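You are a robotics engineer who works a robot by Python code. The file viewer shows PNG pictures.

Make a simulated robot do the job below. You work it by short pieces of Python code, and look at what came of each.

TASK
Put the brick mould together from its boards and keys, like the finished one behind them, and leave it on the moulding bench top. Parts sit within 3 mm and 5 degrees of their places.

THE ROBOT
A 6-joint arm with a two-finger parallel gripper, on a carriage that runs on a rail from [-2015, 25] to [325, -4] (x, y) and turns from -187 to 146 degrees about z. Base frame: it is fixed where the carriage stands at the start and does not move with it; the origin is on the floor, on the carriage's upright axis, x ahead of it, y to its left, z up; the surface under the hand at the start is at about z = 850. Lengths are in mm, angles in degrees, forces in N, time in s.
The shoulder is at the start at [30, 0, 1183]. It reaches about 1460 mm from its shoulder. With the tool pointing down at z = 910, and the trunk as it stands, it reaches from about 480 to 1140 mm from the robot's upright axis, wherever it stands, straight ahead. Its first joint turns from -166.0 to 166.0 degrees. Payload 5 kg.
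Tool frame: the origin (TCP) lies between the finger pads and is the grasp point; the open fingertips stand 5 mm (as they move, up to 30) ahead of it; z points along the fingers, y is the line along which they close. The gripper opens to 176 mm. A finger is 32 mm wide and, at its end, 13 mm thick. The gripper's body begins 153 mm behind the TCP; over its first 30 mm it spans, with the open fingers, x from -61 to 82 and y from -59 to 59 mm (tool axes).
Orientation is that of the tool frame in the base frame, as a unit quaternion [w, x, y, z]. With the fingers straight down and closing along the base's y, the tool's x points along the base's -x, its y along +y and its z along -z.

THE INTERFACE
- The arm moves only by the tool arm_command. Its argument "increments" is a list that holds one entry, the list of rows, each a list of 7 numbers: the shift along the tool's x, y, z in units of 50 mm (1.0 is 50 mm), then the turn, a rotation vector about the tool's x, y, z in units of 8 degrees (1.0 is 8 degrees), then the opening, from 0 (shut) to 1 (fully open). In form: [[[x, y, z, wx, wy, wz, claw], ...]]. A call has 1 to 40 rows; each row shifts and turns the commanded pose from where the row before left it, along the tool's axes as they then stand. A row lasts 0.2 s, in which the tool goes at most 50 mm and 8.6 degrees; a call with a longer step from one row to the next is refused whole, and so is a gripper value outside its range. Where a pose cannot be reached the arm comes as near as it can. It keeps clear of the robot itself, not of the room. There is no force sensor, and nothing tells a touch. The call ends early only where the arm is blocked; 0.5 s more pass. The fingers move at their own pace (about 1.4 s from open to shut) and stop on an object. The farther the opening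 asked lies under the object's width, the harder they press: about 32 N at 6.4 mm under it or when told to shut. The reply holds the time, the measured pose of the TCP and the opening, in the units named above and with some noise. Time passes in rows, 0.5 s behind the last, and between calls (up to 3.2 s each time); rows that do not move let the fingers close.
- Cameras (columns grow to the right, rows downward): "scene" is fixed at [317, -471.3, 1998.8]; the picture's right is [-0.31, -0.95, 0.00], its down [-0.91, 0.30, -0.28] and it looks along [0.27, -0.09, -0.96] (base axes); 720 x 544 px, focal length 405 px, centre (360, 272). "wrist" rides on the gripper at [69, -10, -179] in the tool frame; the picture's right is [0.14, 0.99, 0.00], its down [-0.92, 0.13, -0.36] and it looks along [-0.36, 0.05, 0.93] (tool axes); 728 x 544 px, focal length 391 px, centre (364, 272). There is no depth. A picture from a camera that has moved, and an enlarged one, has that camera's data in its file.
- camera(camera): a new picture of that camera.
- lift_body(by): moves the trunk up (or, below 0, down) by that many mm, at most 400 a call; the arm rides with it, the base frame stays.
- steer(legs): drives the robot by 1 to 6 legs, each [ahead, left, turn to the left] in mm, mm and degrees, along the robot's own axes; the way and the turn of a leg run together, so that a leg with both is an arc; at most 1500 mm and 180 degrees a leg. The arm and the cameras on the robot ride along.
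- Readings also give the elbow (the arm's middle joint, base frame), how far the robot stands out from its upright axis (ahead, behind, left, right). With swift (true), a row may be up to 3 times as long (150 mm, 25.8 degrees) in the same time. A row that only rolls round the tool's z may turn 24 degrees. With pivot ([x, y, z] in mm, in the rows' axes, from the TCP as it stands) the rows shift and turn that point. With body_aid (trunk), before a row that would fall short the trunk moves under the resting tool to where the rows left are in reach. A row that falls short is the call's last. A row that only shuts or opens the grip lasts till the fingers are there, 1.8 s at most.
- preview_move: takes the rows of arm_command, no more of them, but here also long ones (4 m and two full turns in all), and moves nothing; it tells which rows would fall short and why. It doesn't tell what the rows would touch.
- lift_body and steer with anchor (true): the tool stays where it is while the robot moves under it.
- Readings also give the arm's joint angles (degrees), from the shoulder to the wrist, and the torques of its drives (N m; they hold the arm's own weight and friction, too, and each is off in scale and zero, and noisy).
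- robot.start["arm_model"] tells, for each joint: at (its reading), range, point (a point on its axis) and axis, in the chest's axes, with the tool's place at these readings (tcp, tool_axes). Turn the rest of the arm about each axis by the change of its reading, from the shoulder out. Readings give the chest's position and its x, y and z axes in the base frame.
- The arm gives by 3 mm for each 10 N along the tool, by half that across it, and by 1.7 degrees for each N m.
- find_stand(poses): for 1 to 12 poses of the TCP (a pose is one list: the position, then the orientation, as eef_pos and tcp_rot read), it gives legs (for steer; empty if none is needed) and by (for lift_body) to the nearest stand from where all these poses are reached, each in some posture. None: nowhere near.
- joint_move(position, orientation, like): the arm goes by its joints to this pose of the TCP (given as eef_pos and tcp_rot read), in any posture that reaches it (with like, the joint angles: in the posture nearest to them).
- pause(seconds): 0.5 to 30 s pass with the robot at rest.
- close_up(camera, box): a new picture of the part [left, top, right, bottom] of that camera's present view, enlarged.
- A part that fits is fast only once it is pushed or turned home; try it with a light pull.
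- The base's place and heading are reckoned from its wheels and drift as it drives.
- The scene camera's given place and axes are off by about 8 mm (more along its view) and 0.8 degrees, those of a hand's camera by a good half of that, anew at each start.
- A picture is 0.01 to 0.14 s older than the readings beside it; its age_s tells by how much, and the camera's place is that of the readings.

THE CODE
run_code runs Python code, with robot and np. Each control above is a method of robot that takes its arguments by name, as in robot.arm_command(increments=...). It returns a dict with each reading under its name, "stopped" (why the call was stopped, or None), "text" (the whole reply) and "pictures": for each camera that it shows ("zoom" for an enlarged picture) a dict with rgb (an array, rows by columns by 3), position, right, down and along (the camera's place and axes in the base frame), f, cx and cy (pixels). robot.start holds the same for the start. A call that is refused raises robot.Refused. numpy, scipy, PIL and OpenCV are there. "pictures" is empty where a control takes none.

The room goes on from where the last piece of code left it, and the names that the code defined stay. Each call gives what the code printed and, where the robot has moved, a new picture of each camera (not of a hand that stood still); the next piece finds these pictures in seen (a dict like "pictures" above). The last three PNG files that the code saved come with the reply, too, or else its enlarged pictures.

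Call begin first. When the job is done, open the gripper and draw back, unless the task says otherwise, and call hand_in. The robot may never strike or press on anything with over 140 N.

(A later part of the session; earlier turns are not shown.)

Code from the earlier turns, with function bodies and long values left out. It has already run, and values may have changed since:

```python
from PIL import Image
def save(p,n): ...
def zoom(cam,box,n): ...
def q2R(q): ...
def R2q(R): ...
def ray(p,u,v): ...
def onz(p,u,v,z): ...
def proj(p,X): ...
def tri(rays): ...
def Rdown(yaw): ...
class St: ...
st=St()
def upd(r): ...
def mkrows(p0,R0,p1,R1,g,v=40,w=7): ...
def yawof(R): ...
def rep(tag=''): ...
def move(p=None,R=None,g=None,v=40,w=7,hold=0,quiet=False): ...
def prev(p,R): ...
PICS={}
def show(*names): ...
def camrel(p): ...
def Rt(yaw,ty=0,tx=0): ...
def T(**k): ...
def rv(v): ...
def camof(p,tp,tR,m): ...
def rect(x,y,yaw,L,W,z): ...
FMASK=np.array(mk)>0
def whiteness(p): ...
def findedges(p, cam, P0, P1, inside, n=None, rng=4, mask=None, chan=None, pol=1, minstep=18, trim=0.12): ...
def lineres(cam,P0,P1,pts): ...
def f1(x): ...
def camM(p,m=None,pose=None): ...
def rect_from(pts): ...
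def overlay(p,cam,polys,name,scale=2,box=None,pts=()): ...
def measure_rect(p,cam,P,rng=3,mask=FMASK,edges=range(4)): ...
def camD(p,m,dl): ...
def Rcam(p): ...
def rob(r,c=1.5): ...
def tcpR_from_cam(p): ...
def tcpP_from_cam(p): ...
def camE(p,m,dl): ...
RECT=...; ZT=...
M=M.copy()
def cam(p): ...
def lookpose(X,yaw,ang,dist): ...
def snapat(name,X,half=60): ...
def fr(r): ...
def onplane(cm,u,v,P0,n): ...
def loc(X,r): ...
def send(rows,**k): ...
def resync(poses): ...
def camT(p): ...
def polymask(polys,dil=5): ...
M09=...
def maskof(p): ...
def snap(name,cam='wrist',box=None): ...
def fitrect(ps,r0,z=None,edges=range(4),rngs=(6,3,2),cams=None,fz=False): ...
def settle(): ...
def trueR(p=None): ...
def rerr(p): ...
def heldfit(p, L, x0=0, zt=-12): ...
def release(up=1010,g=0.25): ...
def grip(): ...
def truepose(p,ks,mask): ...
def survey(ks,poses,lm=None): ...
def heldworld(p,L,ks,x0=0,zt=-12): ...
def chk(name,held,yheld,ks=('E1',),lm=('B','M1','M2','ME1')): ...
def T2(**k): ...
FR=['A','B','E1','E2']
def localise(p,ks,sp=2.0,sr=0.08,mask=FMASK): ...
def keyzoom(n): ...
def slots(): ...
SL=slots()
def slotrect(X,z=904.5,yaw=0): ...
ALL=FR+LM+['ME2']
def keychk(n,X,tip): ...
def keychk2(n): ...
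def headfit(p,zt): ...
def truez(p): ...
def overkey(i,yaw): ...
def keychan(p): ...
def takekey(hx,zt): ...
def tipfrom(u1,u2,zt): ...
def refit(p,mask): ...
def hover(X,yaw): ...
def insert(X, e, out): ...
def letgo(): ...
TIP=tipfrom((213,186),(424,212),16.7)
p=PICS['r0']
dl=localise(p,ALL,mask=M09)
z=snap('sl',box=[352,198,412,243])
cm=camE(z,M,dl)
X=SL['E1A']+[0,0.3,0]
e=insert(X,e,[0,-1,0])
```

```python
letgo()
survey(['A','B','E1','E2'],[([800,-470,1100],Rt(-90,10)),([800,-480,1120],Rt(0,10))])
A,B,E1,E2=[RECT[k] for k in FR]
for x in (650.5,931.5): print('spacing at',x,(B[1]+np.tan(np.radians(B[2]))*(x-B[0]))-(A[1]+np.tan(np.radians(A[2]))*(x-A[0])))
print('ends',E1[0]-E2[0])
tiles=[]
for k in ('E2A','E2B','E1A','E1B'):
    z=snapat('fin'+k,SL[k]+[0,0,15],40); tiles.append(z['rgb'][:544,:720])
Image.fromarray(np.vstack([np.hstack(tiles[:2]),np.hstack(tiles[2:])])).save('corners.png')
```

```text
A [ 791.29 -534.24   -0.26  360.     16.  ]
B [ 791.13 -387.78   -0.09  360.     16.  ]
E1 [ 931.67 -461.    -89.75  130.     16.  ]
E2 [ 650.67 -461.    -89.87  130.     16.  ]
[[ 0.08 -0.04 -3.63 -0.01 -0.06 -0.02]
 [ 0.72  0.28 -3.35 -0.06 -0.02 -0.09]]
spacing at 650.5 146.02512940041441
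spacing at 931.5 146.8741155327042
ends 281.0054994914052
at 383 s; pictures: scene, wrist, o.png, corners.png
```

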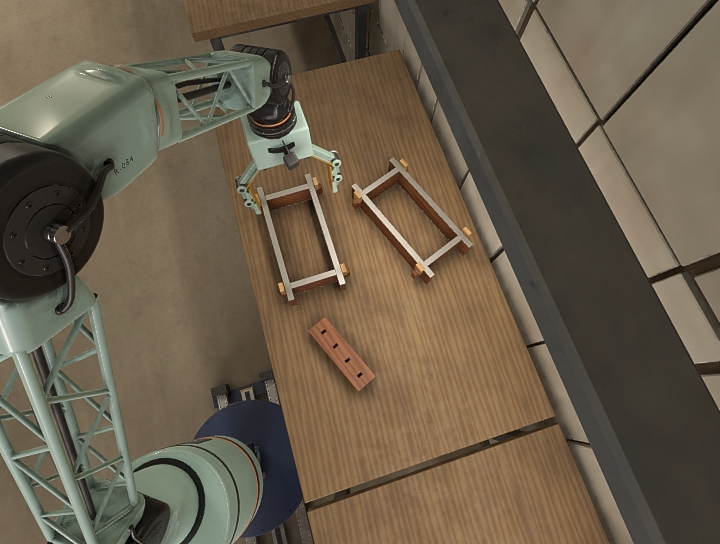

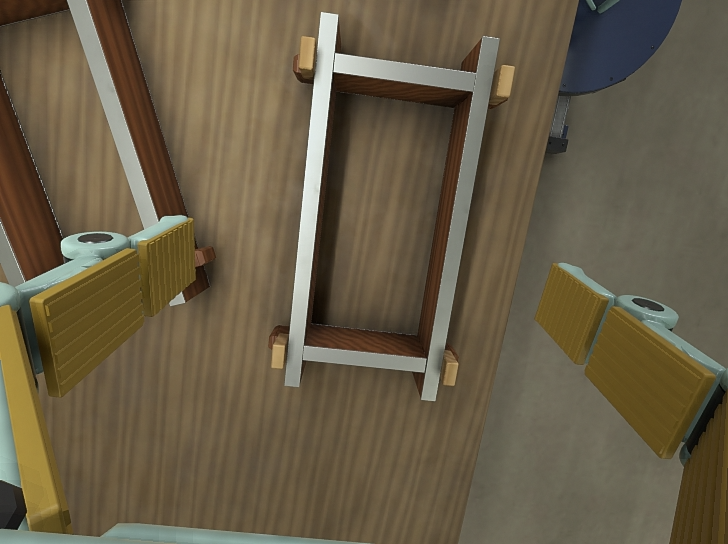

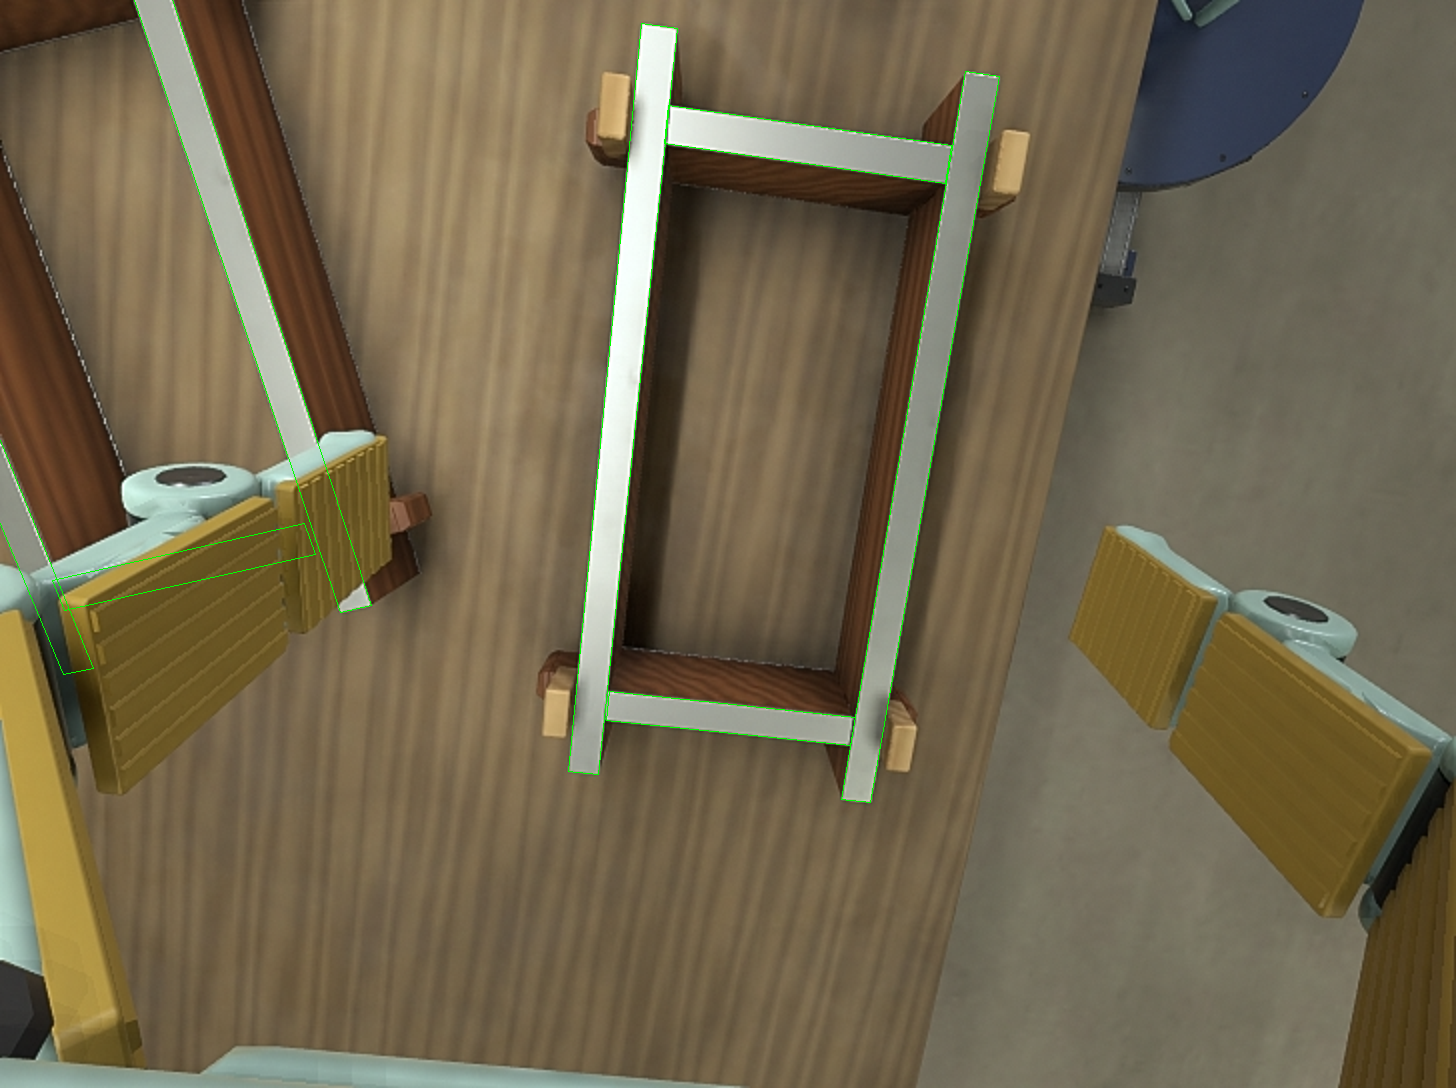

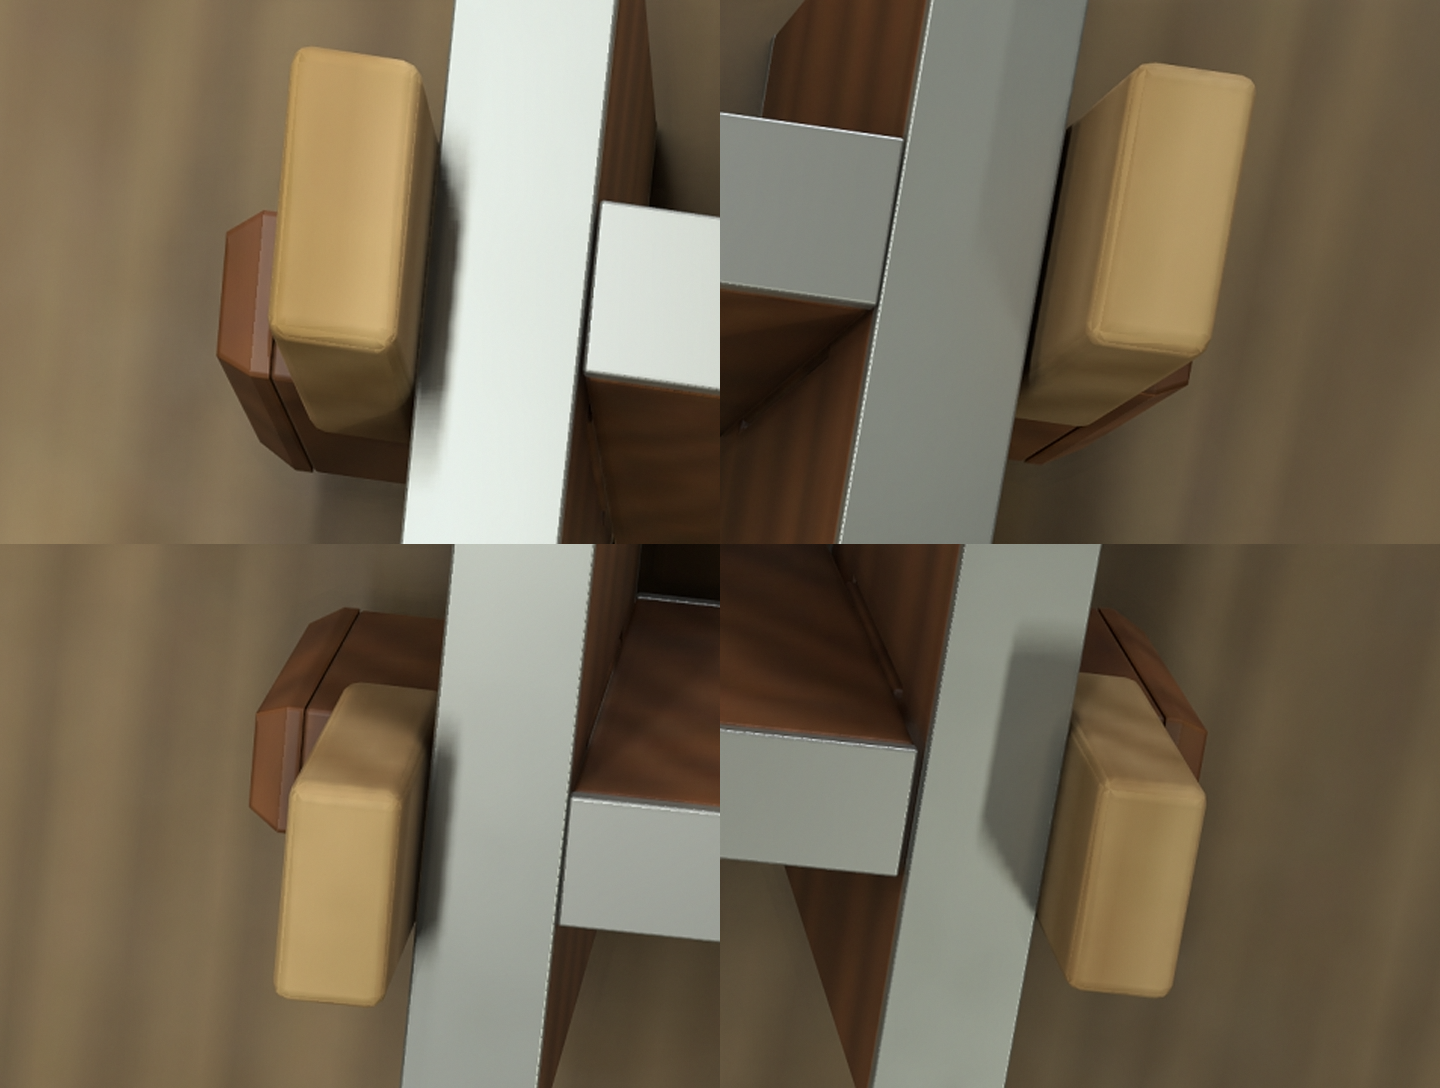

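```python
yc=(A[1]+B[1])/2-0.25
move([872,yc,1010],-0.15,g=1.0,quiet=True); move([872,yc,945],v=10,hold=1)
p=snap('sq0'); dl=localise(p,FR,mask=FMASK); print(dl)
move([872,yc-dl[1],900-dl[2]],v=5,hold=1)
p=snap('sq1'); dl=localise(p,FR,mask=FMASK); print(dl, st.cp+dl[:3]); show('sq1')
```

```text
cmd [ 872.   -461.26  945.  ] yaw -0.15 meas-cmd [-0.1  -0.34 -4.1 ] rot [ 0.11 -0.    0.04] w 176.2 tq [-0.49, -67.21, -0.93, -17.01, -0.24, -0.51, 0.09]
[ 0.58 -1.11 -3.78 -0.07 -0.05 -0.02]
 cmd [ 872.   -460.15  903.78] yaw -0.15 meas-cmd [ 0.1   0.65 -3.68] rot [ 0.11 -0.    0.04] w 176.2 tq [-1.61, -67.98, -0.47, -14.86, -0.06, -0.55, 0.08]
[ 0.56 -0.91 -3.04 -0.1   0.08 -0.05] [ 872.56 -461.06  900.74]
at 389 s; pictures: scene, wrist, sq1.png
```

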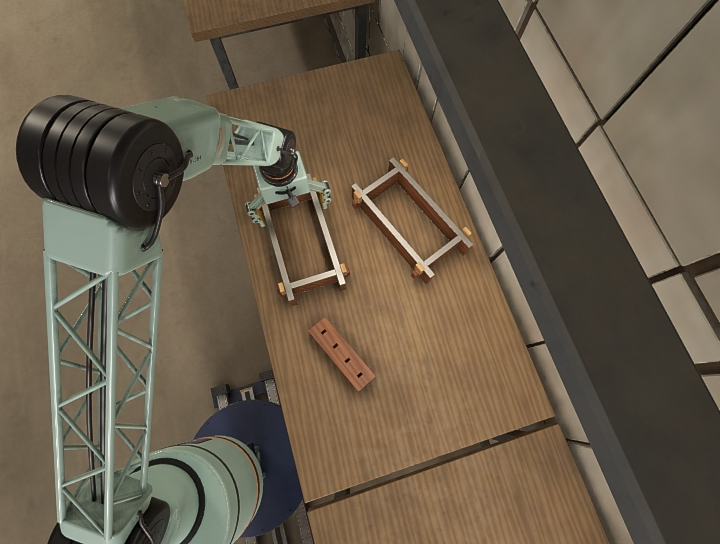

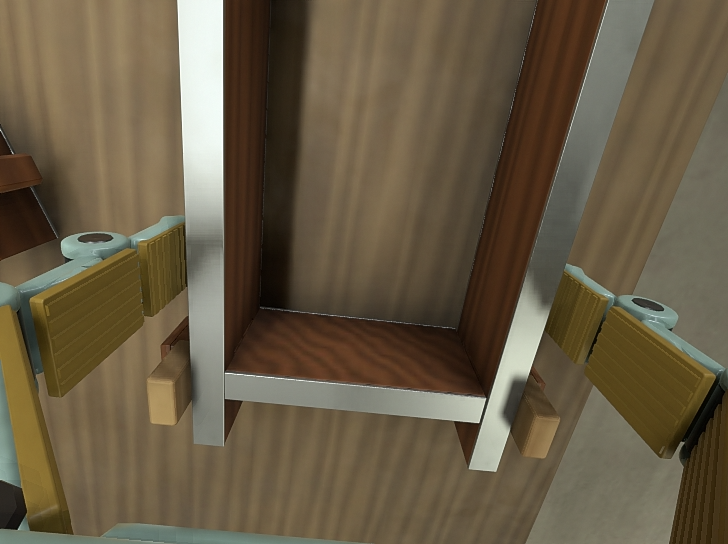

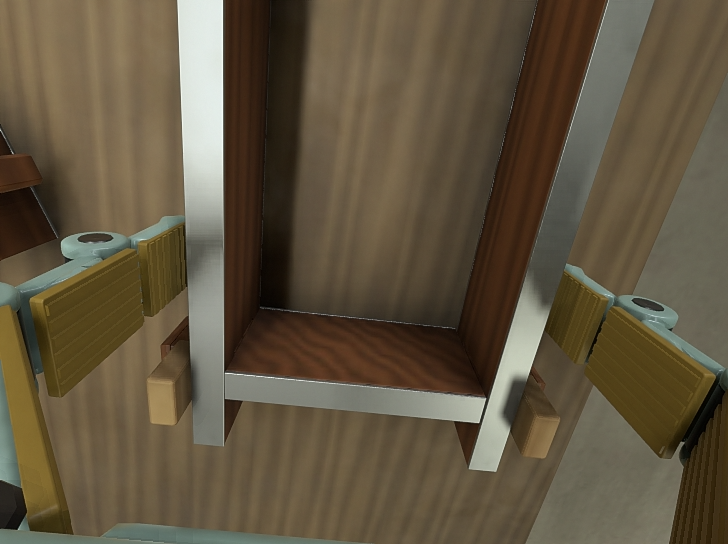

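```python
for w in (171,167,163.5,159.3): move(g=w/176,hold=1,quiet=True); print(w,st.w)
move(hold=2,quiet=True); print(st.w)
for w in (163,167,176): move(g=w/176,hold=1,quiet=True)
print(st.w); assert st.w>173
move([st.cp[0],st.cp[1],950],v=5,quiet=True); move([st.cp[0],st.cp[1],1050],v=20,quiet=True)
survey(['A','B','E1','E2'],[([800,-470,1100],Rt(-90,10)),([800,-480,1120],Rt(0,10))])
A,B,E1,E2=[RECT[k] for k in FR]
for x in (650.5,931.5): print('spacing at',x,(B[1]+np.tan(np.radians(B[2]))*(x-B[0]))-(A[1]+np.tan(np.radians(A[2]))*(x-A[0])))
print('ends',E1[0]-E2[0])
# oblique view of all keys from the far end
c=np.array([791,-461,900.])
move([900,-470,1100],-90,quiet=True)
P,R=lookpose(c,-180,50,520); print(P,prev(P,R))
```

```text
171 171.1
167 167.3
163.5 163.2
159.3 161.7
161.8
175.6
A [ 791.34 -533.63   -0.16  360.     16.  ]
B [ 791.18 -387.93   -0.14  360.     16.  ]
E1 [ 931.76 -461.    -89.82  130.     16.  ]
E2 [ 650.69 -461.    -89.9   130.     16.  ]
[[ 1.26 -1.11 -3.68 -0.03  0.03  0.  ]
 [ 1.27 -0.17 -4.84 -0.07 -0.01  0.01]]
spacing at 650.5 145.64141688315408
spacing at 931.5 145.75913683793226
ends 281.0716508983221
[1040.11 -447.44 1110.79] every row is in reach
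at 408 s; pictures: scene, wrist, o.png
```

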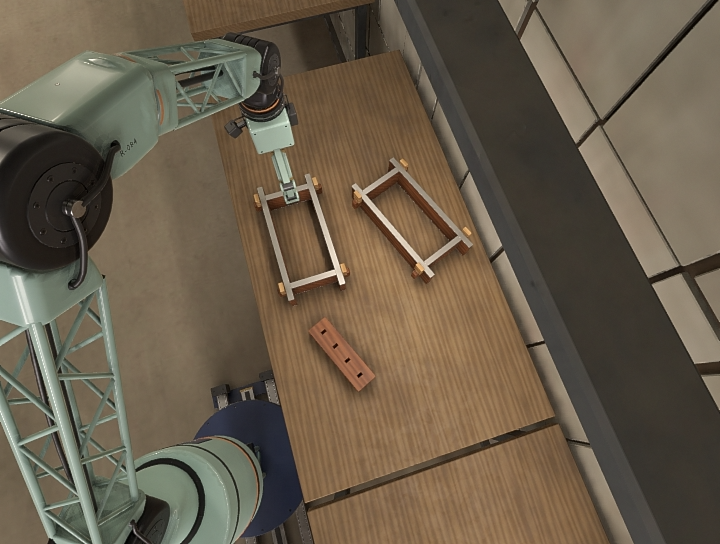

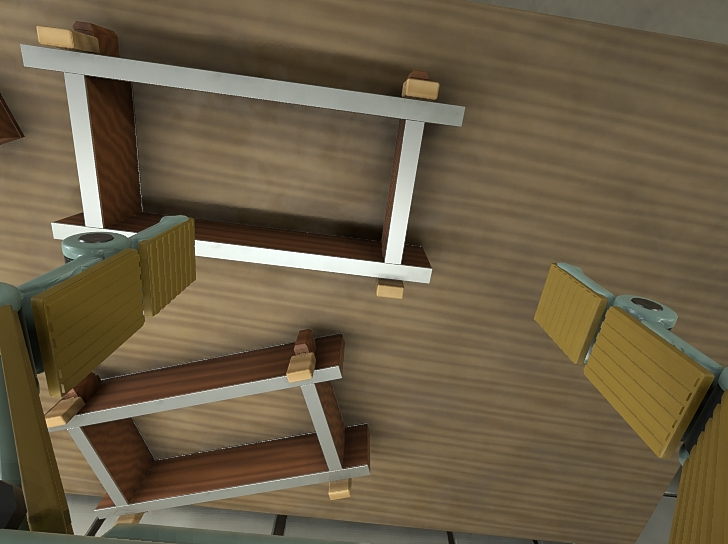

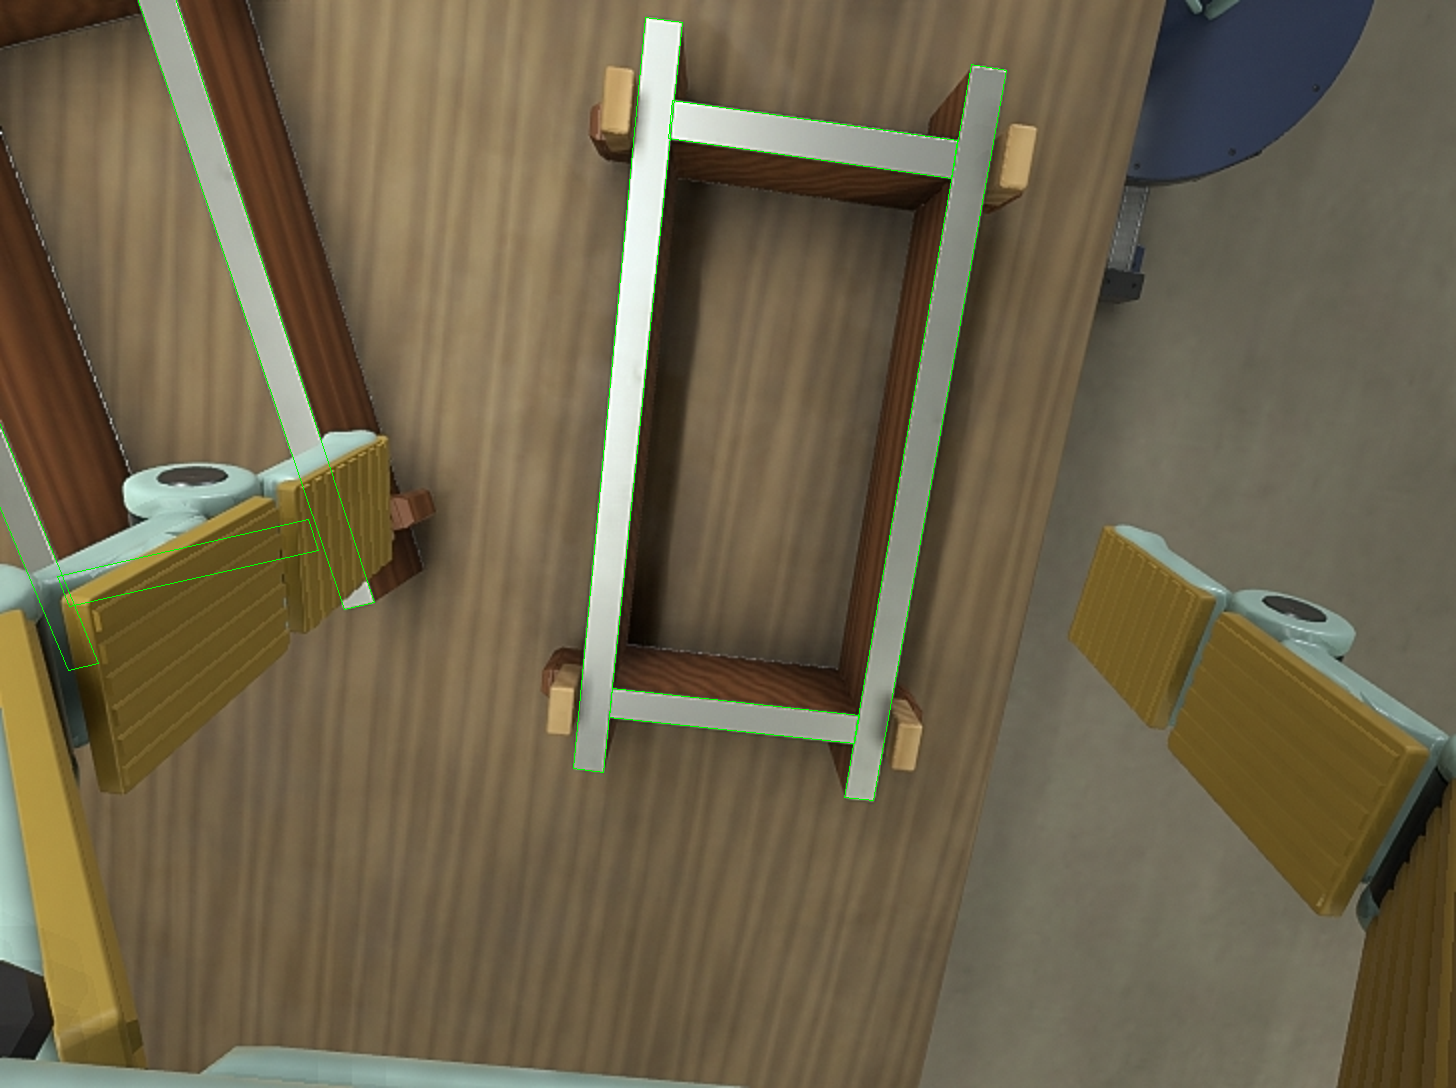

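```python
move(P,R,hold=2)
p=snap('fin'); dl=localise(p,ALL,mask=FMASK); SL=slots(); tiles=[]
for k in ('E2A','E2B','E1A','E1B'):
    z=snapat('fo'+k,SL[k]+[0,0,0],45); K=rect(SL[k][0],SL[k][1],-0.15,26,12,937.5)
    overlay(z,camE(z,M,dl),[K,K-[0,0,32.5]],'t.png',scale=1); tiles.append(np.array(Image.open('t.png'))[:540,:720])
import os; os.remove('t.png')
Image.fromarray(np.vstack([np.hstack(tiles[:2]),np.hstack(tiles[2:])])).save('corners.png')
```

```text
cmd [1040.11 -447.44 1110.79] yaw -180.00 meas-cmd [ 1.39  2.74 -4.59] rot [-0.05 -0.2   0.25] w 175.6 tq [-0.38, -86.76, 0.01, -20.98, -0.66, 0.95, 0.14]
at 411 s; pictures: scene, wrist, corners.png
```

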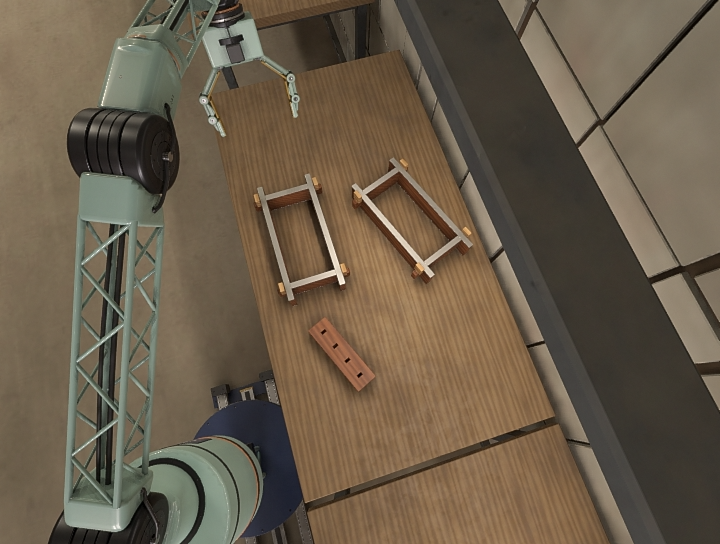

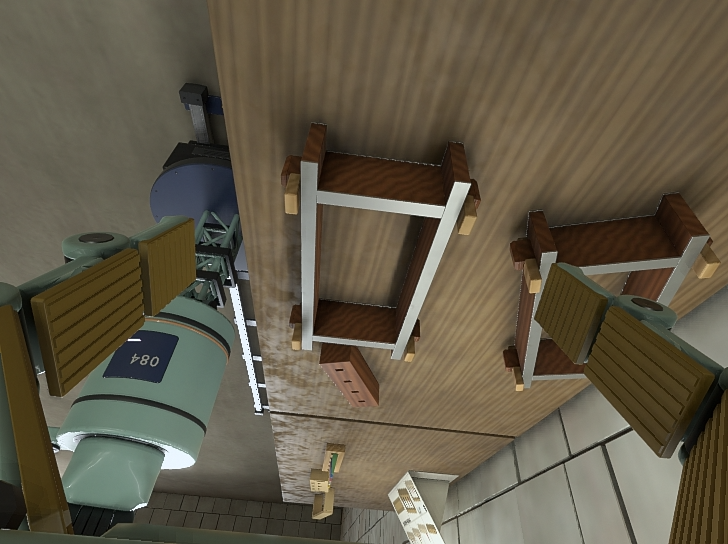

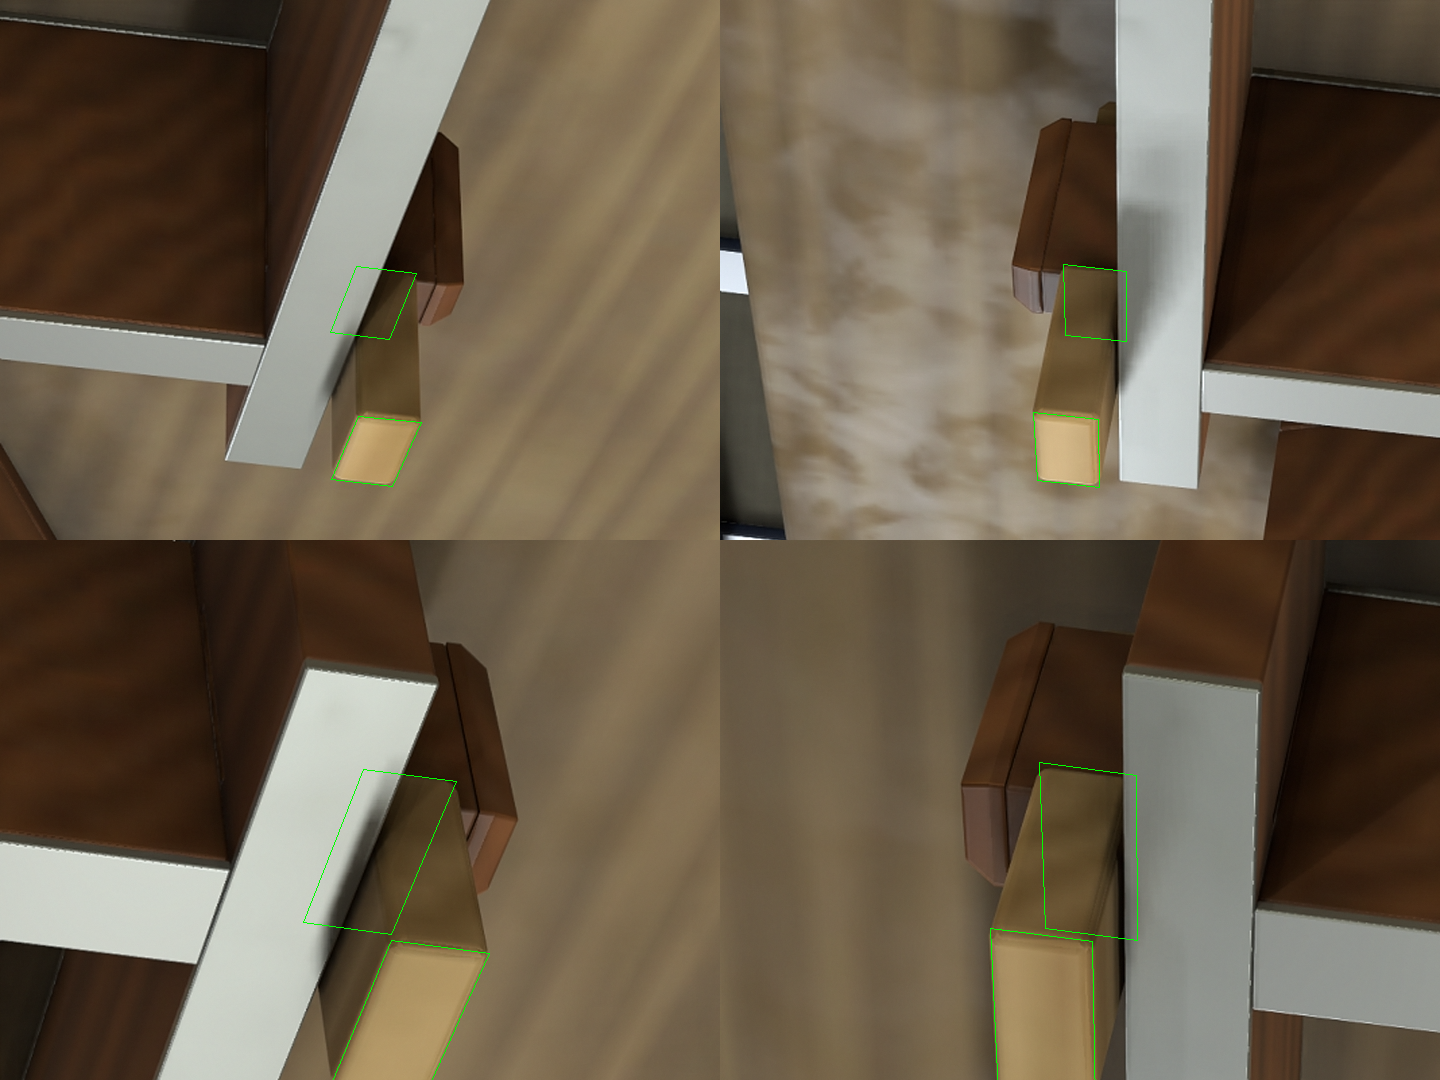

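Request:
hand_in()

```text
Handed in.
```

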